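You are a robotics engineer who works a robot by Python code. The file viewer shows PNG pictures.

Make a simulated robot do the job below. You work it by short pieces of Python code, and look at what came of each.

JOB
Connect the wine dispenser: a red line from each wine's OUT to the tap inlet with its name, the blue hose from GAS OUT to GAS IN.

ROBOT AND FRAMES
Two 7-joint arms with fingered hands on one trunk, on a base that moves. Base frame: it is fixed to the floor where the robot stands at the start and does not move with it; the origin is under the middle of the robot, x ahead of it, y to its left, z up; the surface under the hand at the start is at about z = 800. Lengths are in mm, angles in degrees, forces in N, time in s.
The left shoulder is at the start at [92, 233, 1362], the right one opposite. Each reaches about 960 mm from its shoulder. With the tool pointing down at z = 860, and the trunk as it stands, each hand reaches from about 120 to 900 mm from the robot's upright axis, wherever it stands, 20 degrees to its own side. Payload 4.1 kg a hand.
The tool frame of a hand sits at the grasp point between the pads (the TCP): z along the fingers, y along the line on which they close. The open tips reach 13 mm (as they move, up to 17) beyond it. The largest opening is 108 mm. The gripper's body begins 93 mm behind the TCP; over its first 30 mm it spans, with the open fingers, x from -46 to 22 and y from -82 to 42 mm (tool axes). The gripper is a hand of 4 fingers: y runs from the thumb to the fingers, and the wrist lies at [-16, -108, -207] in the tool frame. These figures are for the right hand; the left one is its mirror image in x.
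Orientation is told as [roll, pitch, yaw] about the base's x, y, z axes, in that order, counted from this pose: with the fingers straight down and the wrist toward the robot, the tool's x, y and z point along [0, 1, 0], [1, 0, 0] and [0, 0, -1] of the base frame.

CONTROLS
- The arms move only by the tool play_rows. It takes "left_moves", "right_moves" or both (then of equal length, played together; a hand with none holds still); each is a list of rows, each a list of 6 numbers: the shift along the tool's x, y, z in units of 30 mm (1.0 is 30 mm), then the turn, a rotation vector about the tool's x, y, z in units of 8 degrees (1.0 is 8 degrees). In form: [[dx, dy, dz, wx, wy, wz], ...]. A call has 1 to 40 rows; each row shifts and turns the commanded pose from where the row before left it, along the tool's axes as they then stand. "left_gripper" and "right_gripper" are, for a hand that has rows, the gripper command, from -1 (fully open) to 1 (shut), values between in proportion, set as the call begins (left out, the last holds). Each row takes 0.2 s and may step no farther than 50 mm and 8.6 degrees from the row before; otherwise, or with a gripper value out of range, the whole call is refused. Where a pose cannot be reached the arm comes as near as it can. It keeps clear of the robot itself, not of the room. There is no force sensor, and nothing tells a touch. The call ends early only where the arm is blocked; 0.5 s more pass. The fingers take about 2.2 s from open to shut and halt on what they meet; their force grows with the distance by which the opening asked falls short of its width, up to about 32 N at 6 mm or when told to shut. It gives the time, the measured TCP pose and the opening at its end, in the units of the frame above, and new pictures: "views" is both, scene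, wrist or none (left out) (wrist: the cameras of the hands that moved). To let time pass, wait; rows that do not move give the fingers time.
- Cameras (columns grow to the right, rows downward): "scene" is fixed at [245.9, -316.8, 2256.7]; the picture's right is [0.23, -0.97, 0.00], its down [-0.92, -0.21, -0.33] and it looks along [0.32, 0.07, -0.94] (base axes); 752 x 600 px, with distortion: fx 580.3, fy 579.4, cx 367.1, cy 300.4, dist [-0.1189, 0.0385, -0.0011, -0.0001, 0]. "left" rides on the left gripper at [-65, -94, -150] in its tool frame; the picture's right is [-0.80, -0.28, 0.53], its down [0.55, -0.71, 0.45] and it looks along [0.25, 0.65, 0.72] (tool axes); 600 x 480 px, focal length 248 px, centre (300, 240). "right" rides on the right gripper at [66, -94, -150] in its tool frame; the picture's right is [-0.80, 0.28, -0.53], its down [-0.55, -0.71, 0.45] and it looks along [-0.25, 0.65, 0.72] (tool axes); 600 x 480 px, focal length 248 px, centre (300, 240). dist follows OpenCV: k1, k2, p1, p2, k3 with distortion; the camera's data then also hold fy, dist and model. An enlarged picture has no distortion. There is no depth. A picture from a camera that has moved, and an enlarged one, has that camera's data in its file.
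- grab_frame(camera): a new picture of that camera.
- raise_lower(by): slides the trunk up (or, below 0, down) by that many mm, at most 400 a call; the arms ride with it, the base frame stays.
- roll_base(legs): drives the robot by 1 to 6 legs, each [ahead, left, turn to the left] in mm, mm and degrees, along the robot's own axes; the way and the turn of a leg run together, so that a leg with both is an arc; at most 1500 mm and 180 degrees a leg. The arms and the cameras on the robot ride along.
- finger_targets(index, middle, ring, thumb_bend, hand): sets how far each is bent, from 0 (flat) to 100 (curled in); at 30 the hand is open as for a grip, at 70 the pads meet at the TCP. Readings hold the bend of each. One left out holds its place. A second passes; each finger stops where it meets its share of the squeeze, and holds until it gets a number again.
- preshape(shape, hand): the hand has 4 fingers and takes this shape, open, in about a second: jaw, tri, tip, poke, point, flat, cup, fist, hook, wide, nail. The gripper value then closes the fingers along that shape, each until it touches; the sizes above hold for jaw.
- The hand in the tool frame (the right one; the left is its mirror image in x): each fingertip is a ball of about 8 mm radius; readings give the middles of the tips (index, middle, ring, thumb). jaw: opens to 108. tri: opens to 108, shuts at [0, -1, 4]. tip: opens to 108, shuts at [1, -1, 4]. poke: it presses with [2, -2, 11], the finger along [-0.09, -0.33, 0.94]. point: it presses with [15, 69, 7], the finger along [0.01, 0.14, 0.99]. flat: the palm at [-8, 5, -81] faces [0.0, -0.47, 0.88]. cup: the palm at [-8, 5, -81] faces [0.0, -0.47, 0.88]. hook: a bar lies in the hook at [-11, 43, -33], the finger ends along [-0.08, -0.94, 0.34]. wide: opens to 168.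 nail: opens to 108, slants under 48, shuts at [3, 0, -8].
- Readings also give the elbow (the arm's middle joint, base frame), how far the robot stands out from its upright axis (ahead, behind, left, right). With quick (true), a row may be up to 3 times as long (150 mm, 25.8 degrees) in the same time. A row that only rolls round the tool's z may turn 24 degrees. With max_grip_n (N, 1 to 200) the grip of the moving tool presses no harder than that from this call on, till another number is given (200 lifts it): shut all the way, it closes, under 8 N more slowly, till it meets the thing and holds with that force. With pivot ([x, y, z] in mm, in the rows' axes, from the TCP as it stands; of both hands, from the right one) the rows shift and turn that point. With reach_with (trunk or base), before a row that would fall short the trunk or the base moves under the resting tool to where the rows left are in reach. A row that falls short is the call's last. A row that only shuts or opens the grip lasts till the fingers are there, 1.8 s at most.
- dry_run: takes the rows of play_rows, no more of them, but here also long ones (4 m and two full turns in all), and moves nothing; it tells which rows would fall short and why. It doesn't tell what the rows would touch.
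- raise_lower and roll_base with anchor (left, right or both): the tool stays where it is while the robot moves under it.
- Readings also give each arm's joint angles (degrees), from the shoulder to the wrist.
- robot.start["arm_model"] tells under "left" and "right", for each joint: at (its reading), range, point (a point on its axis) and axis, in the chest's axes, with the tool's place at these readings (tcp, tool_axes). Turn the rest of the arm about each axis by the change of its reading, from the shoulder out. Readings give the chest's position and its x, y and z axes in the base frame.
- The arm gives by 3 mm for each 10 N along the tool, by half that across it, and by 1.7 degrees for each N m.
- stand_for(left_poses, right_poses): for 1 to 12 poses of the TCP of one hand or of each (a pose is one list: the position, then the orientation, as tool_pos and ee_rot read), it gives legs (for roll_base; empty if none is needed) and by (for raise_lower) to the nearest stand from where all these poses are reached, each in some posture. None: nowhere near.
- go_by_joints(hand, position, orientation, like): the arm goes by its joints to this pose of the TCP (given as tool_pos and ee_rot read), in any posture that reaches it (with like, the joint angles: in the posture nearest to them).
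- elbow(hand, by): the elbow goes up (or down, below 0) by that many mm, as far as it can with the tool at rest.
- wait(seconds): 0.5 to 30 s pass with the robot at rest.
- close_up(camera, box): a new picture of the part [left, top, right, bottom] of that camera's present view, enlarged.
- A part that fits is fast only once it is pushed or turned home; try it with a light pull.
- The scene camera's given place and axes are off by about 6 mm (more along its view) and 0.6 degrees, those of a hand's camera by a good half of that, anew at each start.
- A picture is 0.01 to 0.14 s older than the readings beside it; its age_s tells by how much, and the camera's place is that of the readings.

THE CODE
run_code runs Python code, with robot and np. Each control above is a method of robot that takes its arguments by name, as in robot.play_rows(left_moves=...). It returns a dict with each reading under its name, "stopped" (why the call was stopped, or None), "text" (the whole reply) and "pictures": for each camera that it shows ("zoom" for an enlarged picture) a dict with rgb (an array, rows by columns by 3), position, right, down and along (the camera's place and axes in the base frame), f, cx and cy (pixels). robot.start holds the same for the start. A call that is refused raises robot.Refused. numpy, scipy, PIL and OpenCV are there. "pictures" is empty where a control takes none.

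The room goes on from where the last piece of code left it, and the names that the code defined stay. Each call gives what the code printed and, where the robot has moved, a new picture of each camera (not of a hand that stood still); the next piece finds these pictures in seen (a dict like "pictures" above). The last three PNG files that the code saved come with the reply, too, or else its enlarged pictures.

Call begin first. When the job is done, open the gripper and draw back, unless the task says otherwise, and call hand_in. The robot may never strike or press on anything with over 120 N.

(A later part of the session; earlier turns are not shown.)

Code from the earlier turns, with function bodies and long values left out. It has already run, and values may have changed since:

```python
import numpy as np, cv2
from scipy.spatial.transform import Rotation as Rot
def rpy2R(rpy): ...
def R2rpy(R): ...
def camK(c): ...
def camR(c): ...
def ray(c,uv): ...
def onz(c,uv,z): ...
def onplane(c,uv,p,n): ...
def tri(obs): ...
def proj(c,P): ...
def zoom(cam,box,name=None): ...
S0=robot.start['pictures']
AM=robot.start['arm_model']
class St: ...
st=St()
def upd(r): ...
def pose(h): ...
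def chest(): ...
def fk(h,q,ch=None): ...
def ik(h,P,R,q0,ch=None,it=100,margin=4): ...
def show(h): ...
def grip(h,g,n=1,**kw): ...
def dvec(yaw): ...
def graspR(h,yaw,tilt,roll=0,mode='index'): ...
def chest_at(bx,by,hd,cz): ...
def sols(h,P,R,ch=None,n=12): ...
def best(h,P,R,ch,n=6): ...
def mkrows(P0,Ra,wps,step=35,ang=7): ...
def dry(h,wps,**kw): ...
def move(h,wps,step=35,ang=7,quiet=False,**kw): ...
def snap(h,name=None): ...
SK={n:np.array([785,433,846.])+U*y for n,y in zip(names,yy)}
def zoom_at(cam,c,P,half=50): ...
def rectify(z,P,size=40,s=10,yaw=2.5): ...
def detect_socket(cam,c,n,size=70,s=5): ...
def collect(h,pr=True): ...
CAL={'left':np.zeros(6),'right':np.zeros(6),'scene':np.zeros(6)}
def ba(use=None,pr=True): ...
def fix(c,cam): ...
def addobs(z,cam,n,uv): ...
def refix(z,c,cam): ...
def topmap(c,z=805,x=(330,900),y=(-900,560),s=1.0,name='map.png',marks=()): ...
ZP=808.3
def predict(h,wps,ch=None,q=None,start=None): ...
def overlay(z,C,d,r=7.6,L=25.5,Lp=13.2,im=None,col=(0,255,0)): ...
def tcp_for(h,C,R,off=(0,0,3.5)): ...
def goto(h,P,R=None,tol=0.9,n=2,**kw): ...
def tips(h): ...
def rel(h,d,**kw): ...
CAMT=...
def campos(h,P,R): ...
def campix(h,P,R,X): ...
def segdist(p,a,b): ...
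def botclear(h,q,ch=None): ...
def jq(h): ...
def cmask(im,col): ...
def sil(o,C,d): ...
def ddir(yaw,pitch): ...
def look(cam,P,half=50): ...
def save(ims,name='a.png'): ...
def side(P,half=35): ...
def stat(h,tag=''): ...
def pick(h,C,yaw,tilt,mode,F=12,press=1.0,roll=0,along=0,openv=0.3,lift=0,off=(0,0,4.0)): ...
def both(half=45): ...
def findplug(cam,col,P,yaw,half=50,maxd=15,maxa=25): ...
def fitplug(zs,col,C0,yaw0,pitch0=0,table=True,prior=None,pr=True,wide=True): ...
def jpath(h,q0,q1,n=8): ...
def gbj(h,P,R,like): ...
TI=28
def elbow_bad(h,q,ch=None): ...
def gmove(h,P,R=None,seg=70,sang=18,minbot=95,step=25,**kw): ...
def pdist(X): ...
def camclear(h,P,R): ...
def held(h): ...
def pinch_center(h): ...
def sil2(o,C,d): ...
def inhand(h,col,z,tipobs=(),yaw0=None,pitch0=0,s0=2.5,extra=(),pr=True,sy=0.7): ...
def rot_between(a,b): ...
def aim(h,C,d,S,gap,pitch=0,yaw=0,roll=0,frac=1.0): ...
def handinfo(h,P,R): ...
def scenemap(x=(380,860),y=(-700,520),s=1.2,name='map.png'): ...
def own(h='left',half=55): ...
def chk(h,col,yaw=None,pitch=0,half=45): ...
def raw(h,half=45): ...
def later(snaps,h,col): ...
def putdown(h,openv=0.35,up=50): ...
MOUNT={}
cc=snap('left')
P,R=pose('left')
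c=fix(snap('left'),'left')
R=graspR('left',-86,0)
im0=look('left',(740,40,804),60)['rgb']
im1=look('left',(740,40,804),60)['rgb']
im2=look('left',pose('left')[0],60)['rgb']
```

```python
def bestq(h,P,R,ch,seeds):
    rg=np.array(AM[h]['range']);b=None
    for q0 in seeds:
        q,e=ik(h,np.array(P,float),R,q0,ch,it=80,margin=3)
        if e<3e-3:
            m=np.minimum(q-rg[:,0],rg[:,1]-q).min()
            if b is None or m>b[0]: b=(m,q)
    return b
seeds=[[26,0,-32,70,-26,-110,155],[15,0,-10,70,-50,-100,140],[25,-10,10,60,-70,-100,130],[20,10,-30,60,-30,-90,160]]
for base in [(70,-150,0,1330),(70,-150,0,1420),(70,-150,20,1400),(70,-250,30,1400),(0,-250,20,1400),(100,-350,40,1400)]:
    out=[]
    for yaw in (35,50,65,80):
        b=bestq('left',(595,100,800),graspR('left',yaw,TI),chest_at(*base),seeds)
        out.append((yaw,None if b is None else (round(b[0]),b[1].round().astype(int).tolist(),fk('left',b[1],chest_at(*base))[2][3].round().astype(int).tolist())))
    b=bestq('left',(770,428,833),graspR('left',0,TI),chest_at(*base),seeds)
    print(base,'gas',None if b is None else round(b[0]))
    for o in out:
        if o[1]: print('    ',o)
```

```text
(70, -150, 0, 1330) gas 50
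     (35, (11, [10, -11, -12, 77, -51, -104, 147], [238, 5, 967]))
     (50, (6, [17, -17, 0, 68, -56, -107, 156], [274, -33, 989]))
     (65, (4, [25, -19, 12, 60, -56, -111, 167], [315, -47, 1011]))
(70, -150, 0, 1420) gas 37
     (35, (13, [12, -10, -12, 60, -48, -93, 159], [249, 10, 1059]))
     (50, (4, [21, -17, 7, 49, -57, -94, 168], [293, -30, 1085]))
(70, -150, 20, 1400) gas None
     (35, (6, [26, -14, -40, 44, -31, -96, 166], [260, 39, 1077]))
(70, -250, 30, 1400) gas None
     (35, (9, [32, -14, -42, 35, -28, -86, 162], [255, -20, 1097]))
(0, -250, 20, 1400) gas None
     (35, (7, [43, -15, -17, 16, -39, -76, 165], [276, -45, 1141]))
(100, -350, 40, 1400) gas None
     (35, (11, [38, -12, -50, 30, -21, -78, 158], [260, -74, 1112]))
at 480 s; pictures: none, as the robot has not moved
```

```python
def set_elbow(h,z):
    dz=z-st.r[h+'_elbow'][2]
    if abs(dz)>25: upd(robot.elbow(hand=h,by=float(dz)))
    print('elbow',st.r[h+'_elbow'],jq(h).round())
def npick(h,col,C,yaw,tilt,mode,along=-2,lift=12,roll=0,F=25):
    ok=pick(h,C,yaw,tilt,mode,F=10,press=1.5,lift=0,off=(-1 if h=='left' else 1,0,-8.5),along=along,roll=roll)
    rel(h,[0,0,lift],n=3); grip(h,1.0,n=3,max_grip_n=F); print('held',round(held(h),1)); assert held(h)>22
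gmove('left',(600,40,950),graspR('left',80,0,0,'ring'))
set_elbow('left',1060)
upd(robot.preshape(shape='nail',hand='left')); grip('left',0.35,n=8)
gmove('left',(612,60,885),graspR('left',72,0,0,'ring'))
B1,yb,im=findplug('left','blue',(593,105,ZP),72)
npick('left','blue',B1,yb,0,'ring',along=0)
for P,yaw in [((545,105,814),65),((500,100,814),40),((530,100,814),0),((580,100,814),-20),((618,92,812),-28)]:
    gmove('left',P,graspR('left',yaw,0,0,'ring'),step=18); assert held('left')>20
putdown('left')
gmove('left',(640,30,900),graspR('left',30,0,0,'ring'))
save([im])
```

```text
left at [601.9  39.4 949.2] err [ 1.9 -0.6 -0.8] w 33.8 q [  9.  15. -22. 126.   6. -92.  21.] elb [231.1, 177.8, 967.2] bot 509 t 483.8
elbow [283.0, 326.7, 1065.7] [ 19.  43. -44. 129.  15. -81.  53.]
left at [609.5  60.1 885.7] err [-2.5  0.1  0.7] w 35.3 q [ 16.  46. -46. 120.  18. -65.  45.] elb [263.9, 347.7, 1069.1] bot 532 t 490.9
fit [588.7 102.5 808.3] yaw 68.0 pitch 0.0 inl 0.63
left at [589.5 102.2 835.4] err [ 0.5 -1.2 -0.1] w 35.3 q [ 10.  50. -46. 116.  18. -53.  39.] elb [222.3, 369.7, 1079.6] bot 576 t 492.4
left at [588.7 102.7 806.8] err [-0.3 -0.7  0.3] ang 0.3 w 35.3 q [  9.  48. -47. 111.  17. -49.  38.] elb [217.1, 357.8, 1068.6] t 493.9
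closed t 497.1 pos [589.8 102.9 800. ] w 13.1 idx [-1.8 13.8 -8.1] mid [  8.6  -4.2 -62.1] thb [ -2.1 -11.3 -10. ] bend [72.0, 100.0, 100.0, 30.0]
held 24.2
left at [544.3 105.7 813.2] err [-0.7  0.7 -0.8] w 10.3 q [  5.  52. -47. 118.  15. -48.  38.] elb [188.2, 377.5, 1082.3] bot 594 t 500.4
left at [500.3  99.9 814.2] err [ 0.3 -0.1  0.2] w 10.3 q [ 11.  64. -59. 121.  30. -34.  18.] elb [215.9, 420.1, 1146.8] bot 595 t 502.2
left at [529.3 100.1 815.6] err [-0.7  0.1  1.6] w 9.7 q [ 49.  66. -89. 112.  95. -26. -52.] elb [363.2, 400.1, 1244.6] bot 592 t 505.0
left at [579.4  99.6 814.5] err [-0.6 -0.4  0.5] w 8.0 q [ 52.  58. -82.  95. 113. -49. -83.] elb [405.6, 360.7, 1228.5] bot 589 t 507.7
left at [618.9  91.6 811.9] err [ 0.9 -0.4 -0.1] w 7.9 q [ 54.  51. -79.  83. 115. -59. -92.] elb [434.0, 321.3, 1211.9] bot 585 t 508.9
left at [638.5  28.3 899.9] err [-1.5 -1.7 -0.1] w 35.7 q [ 53.  61. -84. 113.  54. -29.  15.] elb [395.3, 377.1, 1245.8] bot 523 t 517.7
at 518 s; pictures: scene, left, a.png
```

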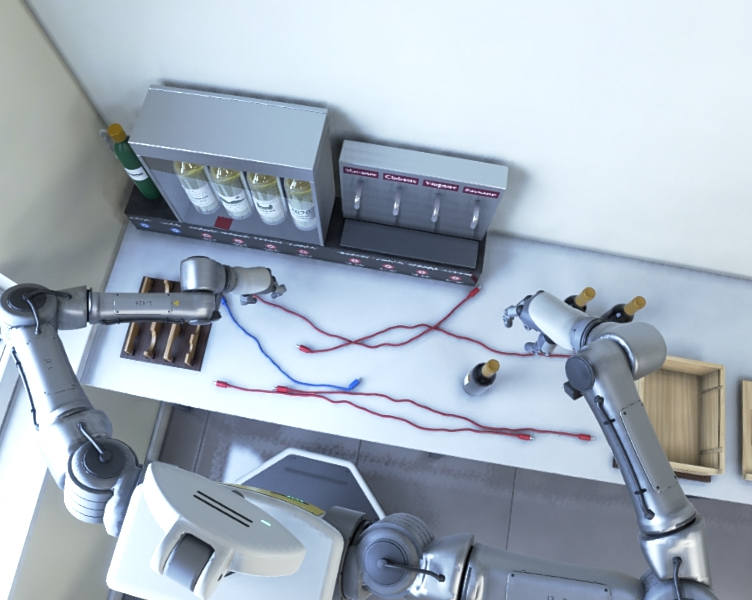

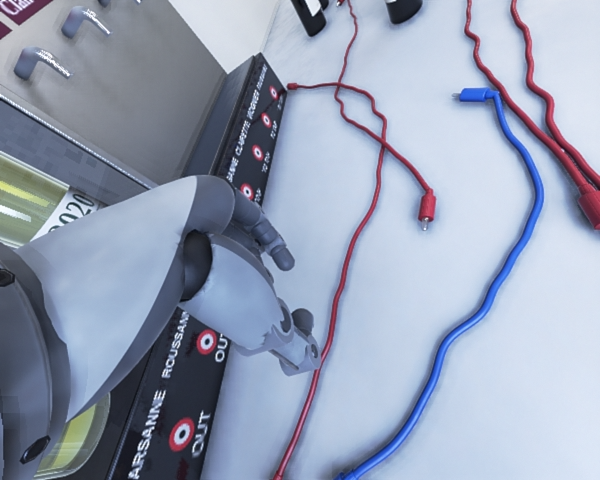

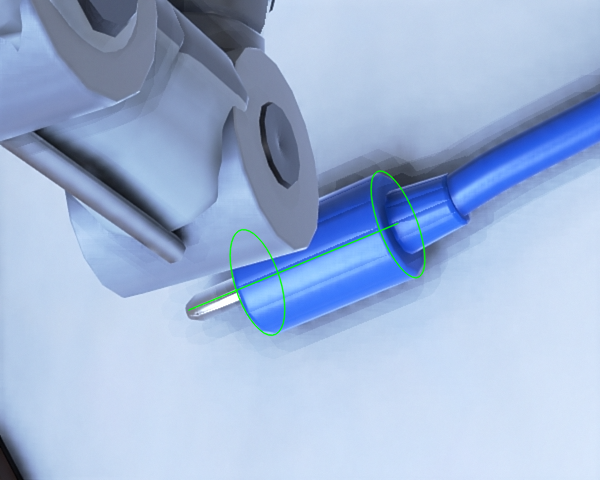

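```python
gmove('left',(630,30,930),graspR('left',70,0,0,'ring'))
set_elbow('left',1060)
gmove('left',(630,60,930),graspR('left',-60,10))
gmove('left',(600,70,900),graspR('left',0,TI))
c=fix(snap('left'),'left'); topmap(c,ZP,x=(540,740),y=(0,260),s=3);
```

```text
left at [631.8  31.2 927.7] err [ 1.8  1.2 -2.3] w 35.7 q [ 36.  56. -67. 122.  22. -60.  63.] elb [354.2, 369.2, 1167.1] bot 515 t 520.9
elbow [298.5, 321.1, 1066.6] [ 21.  42. -43. 122.  22. -72.  41.]
left at [628.4  61.2 930.8] err [-1.6  1.2  0.8] w 35.7 q [ 14.  26. -35. 120.  -3. -94.  76.] elb [261.7, 240.7, 999.0] bot 492 t 525.0
left at [599.9  72.1 900.2] err [-0.1  2.1  0.2] w 35.7 q [   6.    5.  -32.  106.  -40. -105.  121.] elb [208.8, 104.2, 955.7] bot 478 t 528.9
at 529 s; pictures: scene, left, map.png
```

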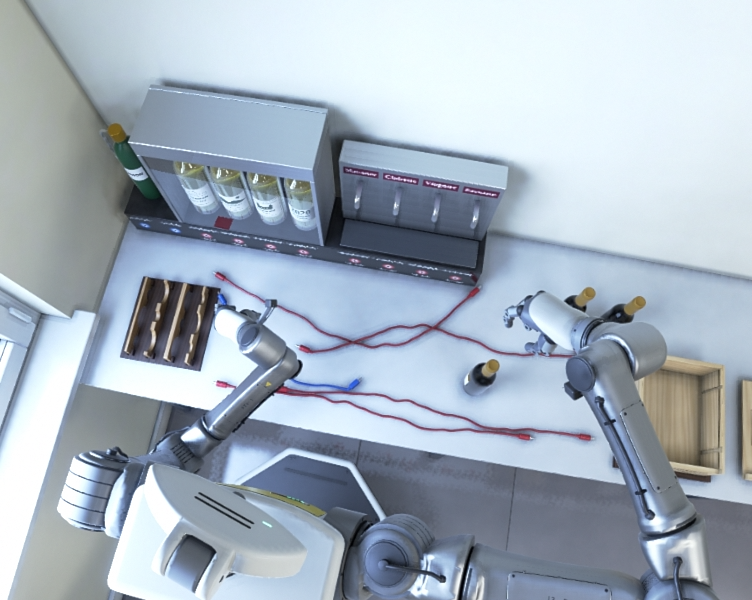

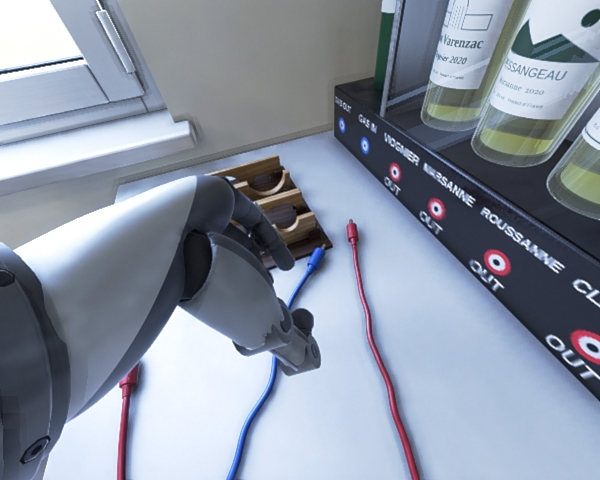

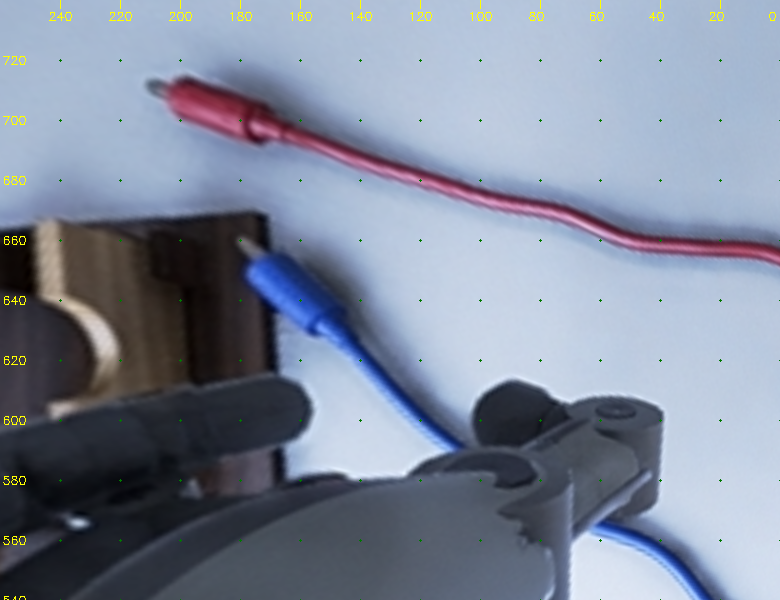

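```python
def opt_q(h,P,R,ch,q0,w=None):
    rg=np.array(AM[h]['range']);q,e=ik(h,np.array(P,float),R,q0,ch,it=80,margin=3)
    if e>3e-3: return None
    mg=lambda q:np.minimum(q-rg[:,0],rg[:,1]-q).min()
    bestq_=(mg(q),q)
    for sg in(1,-1):
        qq=q.copy();prev=None
        for k in range(25):
            p,r,pts,axs=fk(h,qq,ch);J=np.vstack([np.cross(axs,p-pts).T/300,axs.T]);n=np.linalg.svd(J)[2][-1]
            n=n*sg*np.sign(n[2]) if prev is None else n*np.sign(n@prev);prev=n
            qq,e=ik(h,np.array(P,float),R,qq+n*8,ch,it=10,margin=3)
            if e>3e-3 or mg(qq)<3.2 and k>2: break
            if mg(qq)>bestq_[0]: bestq_=(mg(qq),qq)
    return bestq_
fs=[[95,8,-140,83,-37,67,62],[74,26,-89,65,-136,90,-14],[85,20,-115,75,-90,80,25]]
tests=[('C1',(420,95,800),88),('D1',(462,-58,800),92),('P2a',(559,-88,800),85),('P1a',(703,187,800),72),('mid',(620,80,840),45),('Cout',(785,-22,833),2.5),('Mout',(778,158,833),2.5),('gas',(765,428,833),2.5)]
for base in [(70,-150,0,1330),(70,-150,0,1230),(100,-250,0,1250),(100,-150,0,1150)]:
    print(base);ch=chest_at(*base)
    for n,P,yaw in tests:
        bs=[b for b in (opt_q('left',P,graspR('left',yaw,TI),ch,s) for s in fs) if b and b[1][5]>0]
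        if bs:
            b=max(bs,key=lambda a:a[0]);print('   ',n,round(b[0]),b[1].round().astype(int).tolist(),fk('left',b[1],ch)[2][3].round())
        else: print('   ',n,None)
```

```text
(70, -150, 0, 1330)
    C1 34 [65, 35, -113, 85, -81, 80, 69] [ 495.  218. 1204.]
    D1 32 [70, 14, -115, 65, -65, 82, 69] [ 516.   79. 1192.]
    P2a 23 [72, 1, -123, 36, -58, 92, 47] [ 503.   -2. 1186.]
    P1a 14 [58, 17, -52, 16, -145, 101, 3] [ 496.  112. 1153.]
    mid 28 [78, 24, -119, 70, -93, 86, 30] [ 537.  128. 1265.]
    Cout 37 [75, 14, -108, 49, -122, 78, -10] [ 530.   63. 1231.]
    Mout 36 [73, 35, -109, 65, -128, 70, -10] [ 518.  203. 1258.]
    gas 35 [65, 55, -110, 55, -129, 45, -27] [ 449.  329. 1267.]
(70, -150, 0, 1230)
    C1 31 [73, 42, -112, 99, -77, 84, 75] [ 506.  243. 1176.]
    D1 32 [80, 21, -114, 80, -60, 83, 75] [ 540.  101. 1171.]
    P2a 24 [85, 10, -121, 57, -52, 91, 55] [ 538.   26. 1180.]
    P1a 23 [80, 29, -124, 43, -72, 92, 16] [ 536.  157. 1182.]
    mid 26 [90, 30, -120, 83, -87, 89, 32] [ 544.  145. 1252.]
    Cout 34 [88, 20, -113, 64, -111, 80, -7] [ 548.   80. 1226.]
    Mout 38 [82, 43, -108, 78, -124, 77, -11] [ 516.  236. 1232.]
    gas 37 [73, 66, -108, 69, -127, 53, -31] [ 425.  365. 1241.]
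(100, -250, 0, 1250)
    C1 32 [68, 54, -113, 104, -86, 83, 69] [ 486.  223. 1197.]
    D1 33 [75, 33, -114, 91, -70, 81, 76] [ 553.   93. 1183.]
    P2a 28 [80, 24, -119, 72, -63, 86, 59] [ 570.   22. 1198.]
    P1a 27 [75, 40, -120, 49, -81, 88, 14] [ 542.  131. 1200.]
    mid 28 [84, 43, -119, 91, -98, 87, 32] [ 547.  134. 1263.]
    Cout 35 [84, 33, -112, 77, -120, 79, -3] [ 567.   72. 1244.]
    Mout 35 [79, 54, -111, 82, -129, 69, -11] [ 511.  200. 1256.]
    gas 39 [67, 70, -108, 59, -124, 40, -39] [ 425.  290. 1244.]
(100, -150, 0, 1150)
    C1 31 [83, 46, -115, 113, -71, 82, 80] [ 540.  251. 1166.]
    D1 33 [89, 25, -114, 94, -55, 81, 81] [ 578.  110. 1162.]
    P2a 26 [95, 16, -121, 74, -48, 88, 62] [ 577.   43. 1179.]
    P1a 22 [89, 38, -124, 63, -72, 93, 24] [ 561.  196. 1185.]
    mid 25 [100, 35, -122, 96, -81, 90, 36] [ 564.  154. 1249.]
    Cout 31 [99, 25, -116, 78, -104, 83, -3] [ 575.   92. 1227.]
    Mout 35 [92, 50, -112, 91, -119, 80, -9] [ 533.  255. 1226.]
    gas 37 [82, 76, -110, 83, -126, 59, -32] [ 415.  392. 1222.]
at 529 s; pictures: none, as the robot has not moved
```

```python
def cabledrag(h,P0,yaw,path,mode='ring',F=12,openv=0.45):
    if st.r[h+'_shape']!='tip': upd(robot.preshape(shape='tip',hand=h))
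    grip(h,openv,n=7)
    R=graspR(h,yaw,0,0,mode); P0=np.array(P0,float)
    gmove(h,np.r_[P0,860],R); goto(h,np.r_[P0,822],R,step=12)
    im0=look(h,np.r_[P0,804],60)['rgb'][::2,::2]
    rel(h,[0,0,812.3-pose(h)[0][2]],n=2); grip(h,1.0,n=9,max_grip_n=F); print('held',round(held(h),1))
    for P,y in path: gmove(h,np.r_[P,814.5],graspR(h,y,0,0,mode),step=15)
    print('held',round(held(h),1)); im1=look(h,pose(h)[0],60)['rgb'][::2,::2]
    grip(h,0.4,n=7); rel(h,[0,0,60],n=3); return [im0,im1]
print(onz(c,(283,330),804),onz(c,(275,365),804),onz(c,(268,390),804), onz(c,(366,310),804),onz(c,(372,345),804))
gmove('left',(600,60,930),graspR('left',-70,5))
gmove('left',(590,60,900),graspR('left',60,0,0,'ring'))
c2_=fix(snap('left'),'left'); topmap(c2_,804,x=(440,740),y=(-200,200),s=2.5);
```

```text
[578.4  86.9 804. ] [562.5  55.9 804. ] [551.6  37.  804. ] [670.6  79.  804. ] [659.4  43.6 804. ]
left at [598.4  58.9 930.6] err [-1.6 -1.1  0.6] w 35.7 q [ 12.  30. -38. 125.  -0. -94.  69.] elb [252.9, 266.0, 1004.7] bot 491 t 533.9
left at [590.5  60.  900.2] err [0.5 0.  0.2] w 35.7 q [ 15.  50. -44. 124.  27. -62.  32.] elb [256.6, 364.3, 1084.3] bot 551 t 537.0
at 537 s; pictures: scene, left, map.png
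```

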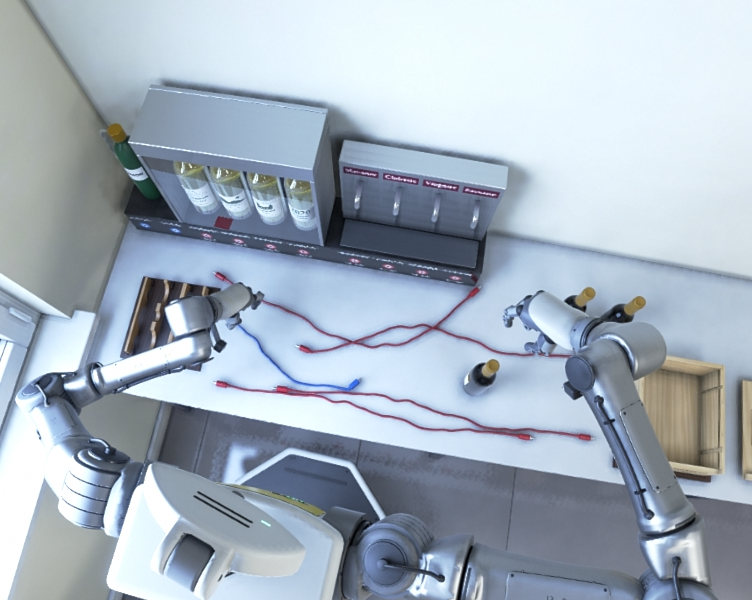

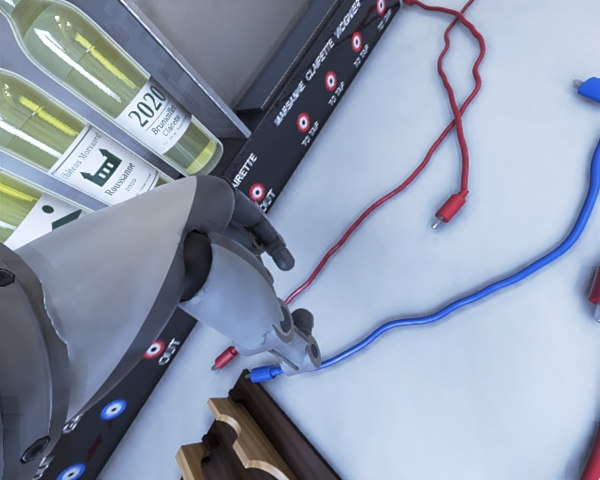

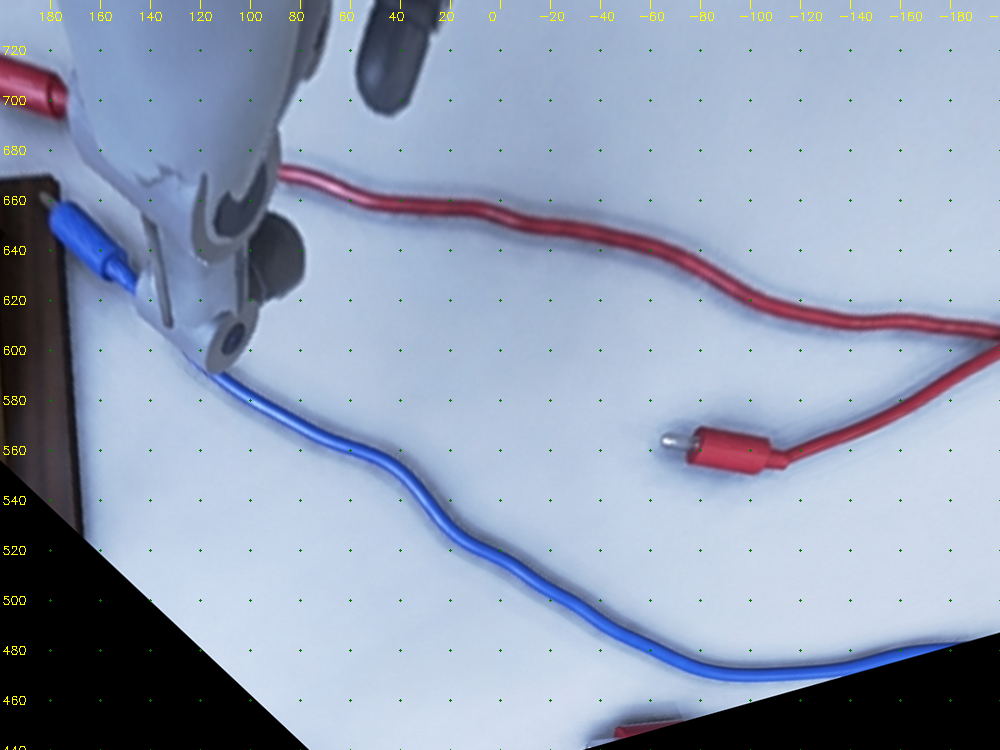

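```python
ims=cabledrag('left',(572,84),60,[((535,20),62),((512,-15),65)])
ims+=cabledrag('left',(657,20),86,[((625,-30),75),((618,-75),75)])
gmove('left',(600,-20,930),graspR('left',75,0,0,'ring'))
save(ims)
Pf,Rf=np.array([600,30,980.]),graspR('left',60,TI)
qf=opt_q('left',Pf,Rf,None,[78,24,-119,70,-93,86,30]); print(qf)
jpath('left',jq('left'),qf[1])
```

```text
left at [573.9  84.9 861.5] err [1.9 0.9 1.5] w 28.5 q [ 10.  51. -44. 122.  25. -55.  30.] elb [228.3, 372.8, 1084.6] bot 574 t 542.2
left at [570.9  83.2 822. ] err [-1.1 -0.8  0. ] ang 0.3 w 28.5 q [  8.  48. -45. 116.  22. -51.  28.] elb [213.0, 357.8, 1067.6] t 544.5
held 11.4
left at [534.1  20.3 814.3] err [-0.9  0.3 -0.2] w 0.0 q [  5.  40. -48. 119.  10. -58.  34.] elb [198.9, 317.9, 1027.4] bot 511 t 549.7
left at [512.3 -16.  815.4] err [ 0.3 -1.   0.9] w 0.0 q [  3.  34. -50. 120.   2. -63.  37.] elb [179.3, 284.3, 1006.4] bot 478 t 550.8
held 8.4
left at [657.5  20.7 859.9] err [ 0.5  0.7 -0.1] w 28.6 q [ 16.  27. -40. 108.   6. -74.  46.] elb [278.3, 243.0, 1006.0] bot 460 t 559.0
left at [657.2  20.4 821.8] err [ 0.2  0.4 -0.2] ang 0.3 w 28.6 q [ 15.  26. -42. 102.   3. -68.  47.] elb [267.8, 235.0, 1001.3] t 560.3
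held 7.7
left at [625.9 -28.4 815.2] err [0.9 1.6 0.7] w 0.0 q [ 15.  26. -46. 105.   4. -66.  42.] elb [267.1, 230.0, 997.3] bot 427 t 564.7
left at [617.3 -75.8 815.3] err [-0.7 -0.8  0.8] w 0.0 q [ 16.  21. -50. 104.   1. -69.  44.] elb [271.2, 203.0, 988.2] bot 384 t 566.0
held 8.0
left at [601.5 -21.1 928.4] err [ 1.5 -1.1 -1.6] w 30.4 q [ 17.  29. -42. 124.  10. -84.  42.] elb [277.0, 250.3, 1012.8] bot 459 t 571.1
(np.float64(23.628508333259106), array([  94.3,   25.5, -120.9,   78. ,  -70.2,   91.4,   39.8]))
  tcp [598. -19. 931.] elb [ 280.  253. 1013.] wr [ 497.   25. 1138.] cam [ 490.  -57. 1081.] 459
  tcp [ 667. -137. 1002.] elb [ 346.  237. 1039.] wr [ 514.  -36. 1147.] cam [ 503. -120. 1093.] 371
  tcp [ 661. -257. 1067.] elb [ 405.  219. 1077.] wr [ 521.  -89. 1150.] cam [ 497. -167. 1092.] 269
  tcp [ 590. -345. 1084.] elb [ 455.  198. 1124.] wr [ 524. -129. 1147.] cam [ 488. -187. 1073.] 170
  tcp [ 504. -361. 1035.] elb [ 495.  176. 1180.] wr [ 533. -153. 1138.] cam [ 496. -173. 1047.] 158
  tcp [ 466. -285.  953.] elb [ 524.  154. 1241.] wr [ 553. -159. 1130.] cam [ 536. -131. 1035.] 225
  tcp [ 507. -136.  913.] elb [ 541.  131. 1308.] wr [ 588. -147. 1132.] cam [ 602.  -75. 1063.] 354
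  tcp [600.  30. 980.] elb [ 545.  109. 1376.] wr [ 638. -121. 1155.] cam [ 675.  -28. 1143.] 410
at 571 s; pictures: scene, left, a.png
```

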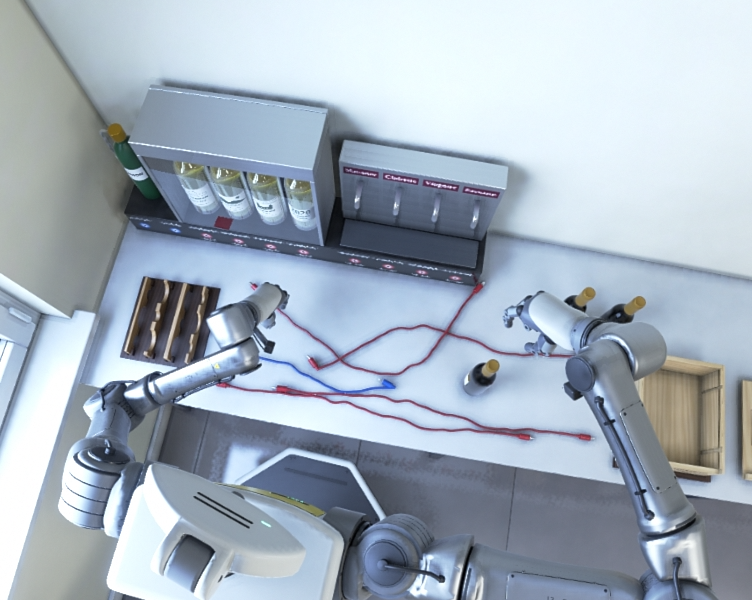

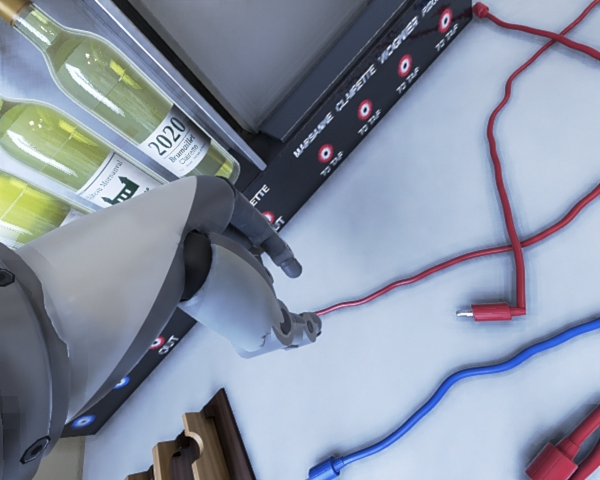

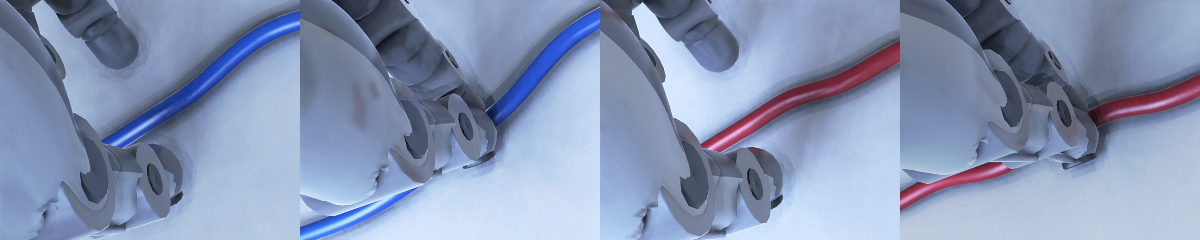

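```python
gmove('left',(600,130,1000),graspR('left',85,0,0,'ring'))
Pf,Rf=np.array([600,140,1000.]),graspR('left',45,TI)
qf=opt_q('left',Pf,Rf,None,[78,24,-119,70,-93,86,30]); print(qf)
q0=jq('left'); jpath('left',q0,qf[1],7)
def jgo(h,q1,n=3):
    q0=jq(h)
    for i in range(1,n+1):
        q=q0+(q1-q0)*i/n; p,r,_,_=fk(h,q)
        upd(robot.go_by_joints(hand=h,position=[float(x) for x in p],orientation=[float(x) for x in R2rpy(r)],like=[float(x) for x in q]))
        print(jq(h).round(),pose(h)[0],st.r[h+'_elbow'],st.r['stopped']); assert abs(jq(h)-q).max()<30
assert min(botclear('left',q0+(qf[1]-q0)*t) for t in np.linspace(0,1,10))>170
jgo('left',qf[1],4)
upd(robot.preshape(shape='nail',hand='left')); grip('left',0.35,n=8)
gmove('left',(630,60,900),graspR('left',55,TI))
c=fix(snap('left'),'left'); topmap(c,ZP,x=(520,760),y=(-60,240),s=3);
```

```text
left at [ 600.   130.3 1000.5] err [0.  0.3 0.5] w 30.4 q [ 12.  43. -23. 134.  24. -89.  42.] elb [245.2, 337.8, 1058.4] bot 596 t 574.2
(np.float64(23.5764267410584), array([  96.7,   40.4, -123.4,   94.4,  -86.6,   87.6,   31.3]))
  tcp [ 596.  130. 1002.] elb [ 244.  339. 1058.] wr [ 489.  156. 1209.] cam [ 496.   74. 1152.] 596
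  tcp [ 700.   -3. 1093.] elb [ 326.  321. 1084.] wr [ 520.   77. 1219.] cam [ 525.   -7. 1165.] 517
  tcp [ 690. -159. 1173.] elb [ 398.  299. 1128.] wr [ 529.    4. 1222.] cam [ 522.  -74. 1159.] 392
  tcp [ 587. -272. 1160.] elb [ 455.  274. 1187.] wr [ 528.  -52. 1212.] cam [ 512. -103. 1127.] 264
  tcp [ 490. -257. 1047.] elb [ 496.  248. 1257.] wr [ 531.  -76. 1190.] cam [ 528.  -77. 1090.] 262
  tcp [497. -91. 944.] elb [ 519.  223. 1335.] wr [ 553.  -64. 1170.] cam [ 584.  -10. 1091.] 405
  tcp [ 600.  140. 1000.] elb [ 523.  198. 1418.] wr [ 598.  -15. 1175.] cam [ 657.   64. 1163.] 511
[ 37.  47. -54. 124.  -8. -44.  49.] [ 709.2  -80.  1139.3] [373.3, 331.5, 1138.6] None
[ 54.  42. -74. 116. -26.  -3.  31.] [ 588.1 -272.1 1162.2] [455.2, 275.4, 1190.8] None
[ 75.  42. -98. 105. -60.  43.  35.] [ 479.6 -190.2  984.6] [510.2, 236.9, 1294.8] None
[  96.   42. -122.   96.  -88.   88.   32.] [ 601.3  140.7 1000.9] [526.0, 205.7, 1418.8] None
left at [629.1  58.8 900.6] err [-0.9 -1.2  0.6] w 36.0 q [  84.   24. -119.   69.  -82.   90.   33.] elb [541.1, 118.0, 1308.7] bot 423 t 587.0
at 587 s; pictures: scene, left, map.png
```

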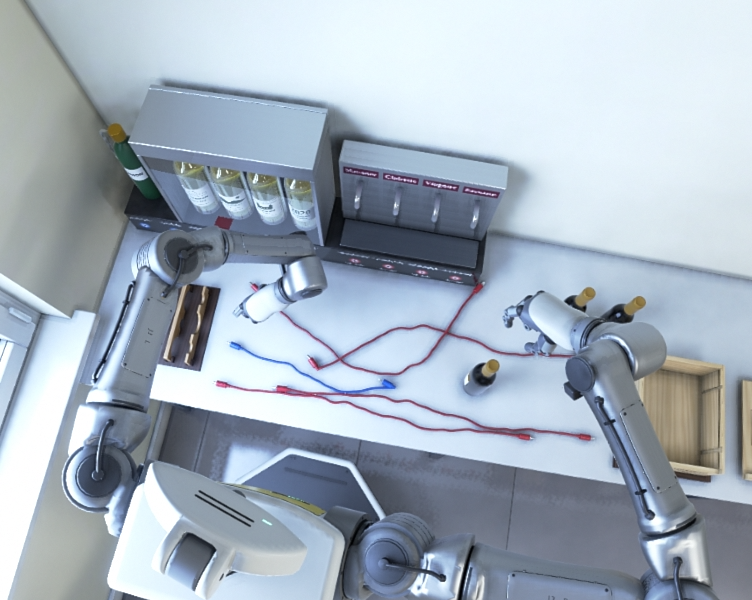

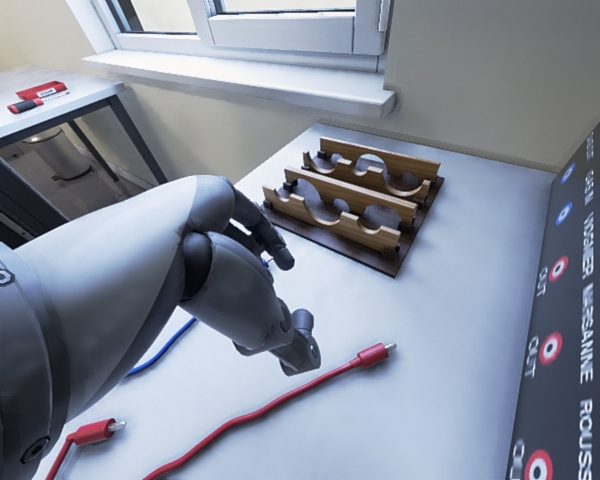

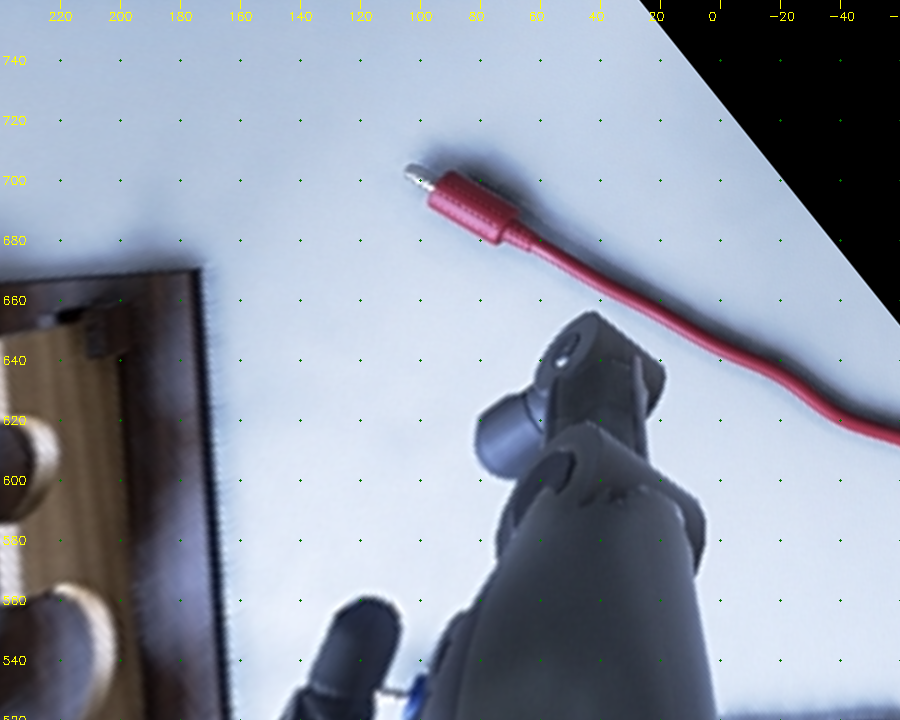

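```python
def cab_bad(h,P,R,q=None):
    sx=-1 if h=='left' else 1
    cam=P+R@CAMT[h][0]; wr=P+R@np.array([-sx*16,-108,-207.])
    if -95<cam[1]<325 and cam[2]<1330 and pdist(cam)<19: return 'cam %.0f'%pdist(cam)
    if -140<wr[1]<370 and wr[2]<1380 and pdist(wr)<70: return 'wrist %.0f'%pdist(wr)
    return None
_g=gmove
def gmove(h,P,R=None,**kw):
    P0,Ra=pose(h);R_=Ra if R is None else R; rv=Rot.from_matrix(Ra.T@R_).as_rotvec()
    for t in np.linspace(0.1,1,10):
        b=cab_bad(h,P0+(np.array(P,float)-P0)*t,Ra@Rot.from_rotvec(rv*t).as_matrix())
        if b: raise RuntimeError('cabinet '+b)
    return _g(h,P,R,**kw)
C1a,y1a,im=findplug('left','red',(690,82,ZP),62)
npick('left','red',C1a,y1a-8,TI,'index',along=-3)
SN=[raw('left')]
for P,yaw in [((700,130,835),40),((722,195,840),20),((745,243,836),5)]:
    gmove('left',P,graspR('left',yaw,TI),step=18); SN.append(raw('left')); assert held('left')>21
A=[]; C,d=later(SN,'left','red')
save([im[::2,::2]]+A)
```

```text
fit [690.7  82.2 808.3] yaw 60.2 pitch 0.0 inl 0.65
left at [690.   85.  837.1] err [-0.8  2.7  1.1] w 36.0 q [  77.   18. -121.   46.  -85.   88.   18.] elb [533.1, 95.4, 1245.1] bot 447 t 588.6
left at [691.3  81.5 806.1] err [ 0.5 -0.8 -0.9] ang 0.5 w 36.0 q [  73.   14. -121.   39.  -85.   86.   15.] elb [521.0, 82.2, 1215.2] t 590.6
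closed t 594.0 pos [691.4  81.4 800.4] w 12.2 idx [-3.3 13.1 -8.4] mid [  9.2  -3.7 -62.4] thb [ -1.4 -12.6 -10.1] bend [72.0, 100.0, 100.0, 30.0]
held 26.0
left at [699.7 130.6 835.5] err [-0.3  0.6  0.5] w 10.9 q [  79.   24. -124.   56.  -92.   80.   14.] elb [536.7, 129.0, 1267.7] bot 485 t 597.5
left at [721.8 196.7 839.8] err [-0.2  1.7 -0.2] w 10.6 q [  81.   33. -127.   68. -108.   70.    7.] elb [527.6, 184.2, 1297.1] bot 559 t 599.9
left at [744.9 242.8 837.1] err [-0.1 -0.2  1.1] w 9.9 q [  79.   40. -126.   71. -122.   60.   -1.] elb [513.3, 233.4, 1305.0] bot 624 t 601.6
held 26.0 t 596.2 inhand cost 2.0 yaw 53.5 pitch 0.8 C_tool [-3.4 -0.4 -5.4] reltilt 27.3 relyaw 0.9 pinch s -2.5 tip [706.6 103.6 817.5]
held 26.0 t 597.5 inhand cost 2.9 yaw 42.3 pitch 0.0 C_tool [-3.3 -0.4 -5.6] reltilt 28.1 relyaw 2.3 pinch s -2.3 tip [719.4 147.9 842. ]
held 26.0 t 599.9 inhand cost 4.4 yaw 23.2 pitch 0.5 C_tool [-3.  -0.6 -3.4] reltilt 27.6 relyaw 3.0 pinch s -3.1 tip [746.9 206.7 844.4]
held 25.8 t 601.6 inhand cost 3.8 yaw 8.9 pitch 0.5 C_tool [-3.8  0.4 -3. ] reltilt 27.5 relyaw 3.9 pinch s -3.4 tip [772.5 247.4 841.7]
at 602 s; pictures: scene, left, a.png
```

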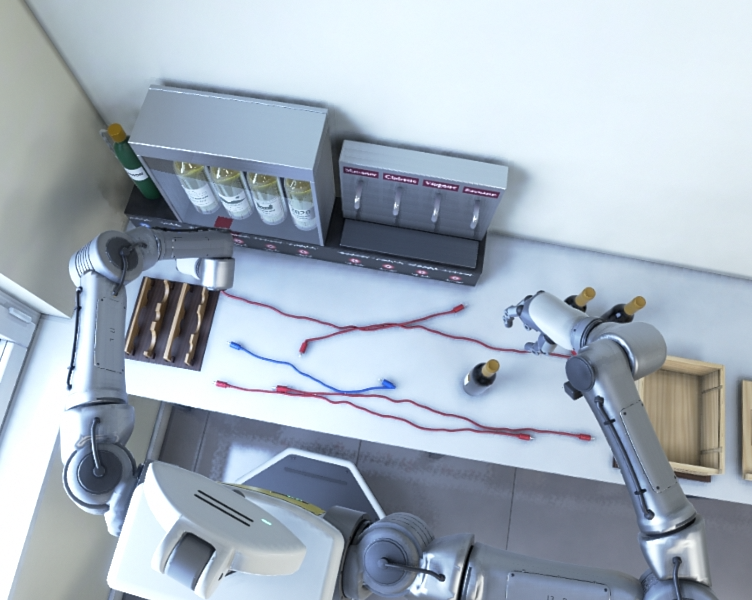

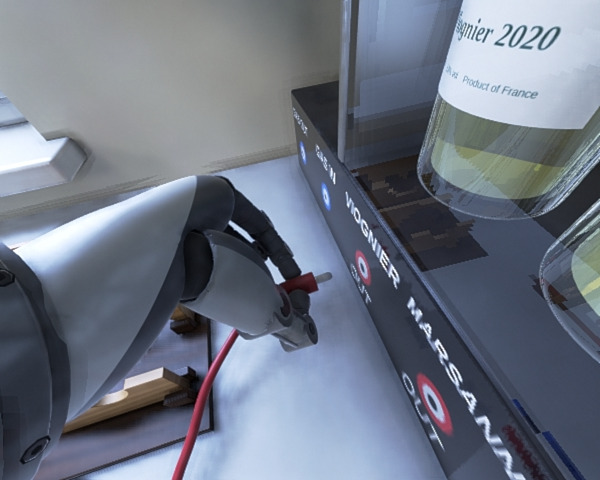

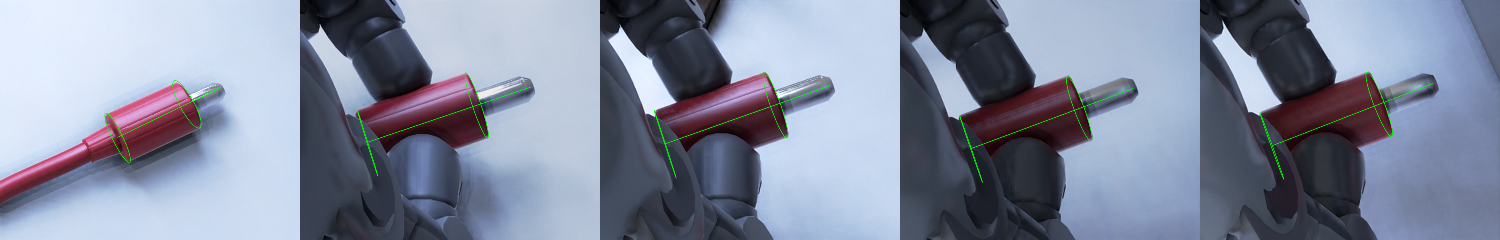

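```python
def handpts(h,P,R):
    sx=-1 if h=='left' else 1
    L=[((0,0,4),12),((0,50,-15),14),((0,-50,-25),14),((-30*sx,35,-25),12),((-20*sx,10,-90),35),((66*sx,-94,-150),20),((-16*sx,-108,-207),65),((-16*sx,-50,-140),45)]
    return [(P+R@np.array(p,float),r) for p,r in L]
def obs_search(T,Prange,q0,other=None,N=400,seed=0):
    rg_=np.random.default_rng(seed);out=[]
    oth=handpts('left',*(other or pose('left')))
    for k in range(N):
        P=rg_.uniform(*Prange);rpy=rg_.uniform([-30,-40,50],[40,20,110]);R=rpy2R(rpy)
        o,uv,dist=campix('right',P,R,T)
        if not(40<uv[0]<500 and 40<uv[1]<400 and (uv[0]<245 or uv[1]<135)): continue
        hp=handpts('right',P,R)
        if min(pdist(p)-r for p,r in hp)<25 or min(p[2]-r for p,r in hp)<850: continue
        if min(np.linalg.norm(p-p2)-r-r2 for p,r in hp for p2,r2 in oth)<50: continue
        q,e=ik('right',P,R,q0,it=40,margin=8)
        if e>3e-3 or botclear('right',q)<130: continue
        v=o-T;D=np.linalg.norm(v);el=np.degrees(np.arcsin(v[2]/D));az=np.degrees(np.arcsin(pdist(o)/D))
        out.append((D/20+el+max(0,az-12)*2,P.round(),rpy.round(),q.round(),o,uv,round(D),round(el),round(az),round(botclear('right',q))))
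    out.sort(key=lambda a:a[0]);return out
o=obs_search(SK['Vout'],([600,-220,860],[740,-60,980]),[76,50,-90,120,60,-25,25],N=1500)
for a in o[:6]: print(a[1:])
```

```text
(array([ 736., -150.,  963.]), array([-10., -39.,  87.]), array([  75.,   40., -117.,   82.,   58.,   39.,   13.]), array([ 638., -305., 1009.]), array([243., 249.]), 599, 16, 18, 138)
(array([ 663., -219.,  867.]), array([18.,  2., 85.]), array([ 68.,  36., -87.,  76., 122., -48., -47.]), array([ 637., -306., 1033.]), array([404., 113.]), 607, 18, 18, 140)
(array([ 736., -209.,  954.]), array([  3., -32.,  72.]), array([  80.,   44., -124.,   87.,   64.,   35.,   21.]), array([ 631., -344., 1034.]), array([244., 211.]), 644, 17, 17, 133)
(array([ 724., -184.,  875.]), array([-10.,  -5.,  83.]), array([  81.,   36., -118.,   89.,   81.,   -0.,   -8.]), array([ 622., -278., 1003.]), array([342., 130.]), 577, 16, 20, 184)
(array([ 693., -183.,  869.]), array([ 2.,  9., 93.]), array([  78.,   31., -101.,   80.,  111.,  -37.,  -42.]), array([ 637., -256., 1035.]), array([430., 125.]), 563, 20, 19, 206)
(array([ 729., -115.,  957.]), array([ 16., -36.,  60.]), array([  72.,   38., -109.,   86.,   67.,   27.,   24.]), array([ 626., -253., 1033.]), array([238., 245.]), 563, 20, 20, 141)
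at 602 s; pictures: none, as the robot has not moved
```

```python
gmove('right',(600,-300,1180),rpy2R([0,-5,70]))
gmove('right',(640,-220,1020),rpy2R([-5,-5,50])); collect('right')
gmove('right',(660,-200,900),rpy2R([-10,-5,45])); collect('right')
gmove('right',(715,-184,880),rpy2R([-10,-5,83])); collect('right')
cal,S,py=ba(pr=False); print(np.round(cal['right'],2).tolist(),np.round(cal['left'],2).tolist(),S['Vout'],S['Rtap'],py)
CAL.update(cal);SK.update(S);PY=py;NP=dvec(PY)
zr=look('right',SK['Vout']-NP*20,25); zl=look('left',SK['Vout']-NP*22,50)
C,d=inhand('left','red',zl)
def mark(im,z,P,col=(255,255,0)):
    u=proj(z,P)[0]; cv2.drawMarker(im,(int(u[0]),int(u[1])),col,cv2.MARKER_CROSS,9,1); return im
save([mark(overlay(zl,C,d),zl,SK['Vout']),mark(overlay(zr,C,d),zr,SK['Vout'])])
```

```text
right at [ 599.  -299.  1179.4] err [-1.   1.  -0.6] w 35.5 q [ 99.  80. -97. 134. 100. -29.  -1.] elb [362.4, -683.5, 1477.9] bot 253 t 606.8
right at [ 638.6 -220.8 1018. ] err [-1.4 -0.8 -2. ] w 35.5 q [ 68.  57. -91. 126.  28. -45.  58.] elb [449.2, -632.1, 1297.5] bot 218 t 610.7
right [('Vout', [-0.8, 19.2, -13.5], np.float64(26.9)), ('Mout', [-0.7, 15.8, -12.8], np.float64(26.8)), ('Rout', [-0.6, 13.3, -12.4], np.float64(27.1)), ('Cout', [-0.5, 10.8, -11.7], np.float64(27.8)), ('Mtap', [-0.3, 7.6, -10.7], np.float64(28.1)), ('Vtap', [-0.2, 4.5, -9.4], np.float64(27.8)), ('Rtap', [-0.2, 3.5, -8.7], np.float64(27.8))]
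right at [ 660.6 -200.6  901. ] err [ 0.6 -0.6  1. ] w 35.5 q [ 56.  45. -92. 111.  11. -48.  62.] elb [451.0, -587.2, 1197.5] bot 136 t 613.1
right [('Vout', [-0.4, 9.5, -6.2], np.float64(27.3)), ('Mout', [-0.4, 8.5, -6.0], np.float64(26.9)), ('Rout', [-0.3, 7.7, -6.1], np.float64(26.7)), ('Cout', [-0.3, 6.8, -6.0], np.float64(27.3)), ('Vtap', [-0.2, 4.3, -5.7], np.float64(27.6)), ('Rtap', [-0.2, 4.0, -5.7], np.float64(27.8))]
right at [ 715.3 -184.5  880.1] err [ 0.3 -0.5  0.1] w 35.5 q [  76.   39. -116.   89.   33.    1.   34.] elb [514.9, -526.4, 1290.6] bot 168 t 615.8
right [('gasin', [-1.0, 22.0, -9.3], np.float64(28.6)), ('Vout', [-0.8, 19.4, -8.6], np.float64(26.6)), ('Mout', [-0.7, 16.0, -8.5], np.float64(27.4)), ('Rout', [-0.6, 13.0, -8.2], np.float64(27.5)), ('Ctap', [-0.2, 3.6, -7.0], np.float64(28.2))]
[4.24, 3.08, -1.4, 0.02, -0.41, -0.01] [2.54, -1.05, -1.52, -0.27, -0.0, -0.21] [796.8 247.7 841.3] [ 826.2 -431.3  841.3] 2.478108416798165
inhand cost 2.3 yaw 6.8 pitch 3.0 C_tool [-1.8 -0.1 -6. ] reltilt 25.0 relyaw 1.8 pinch s -0.0 tip [772.  247.8 842.2]
at 616 s; pictures: scene, right, a.png
```

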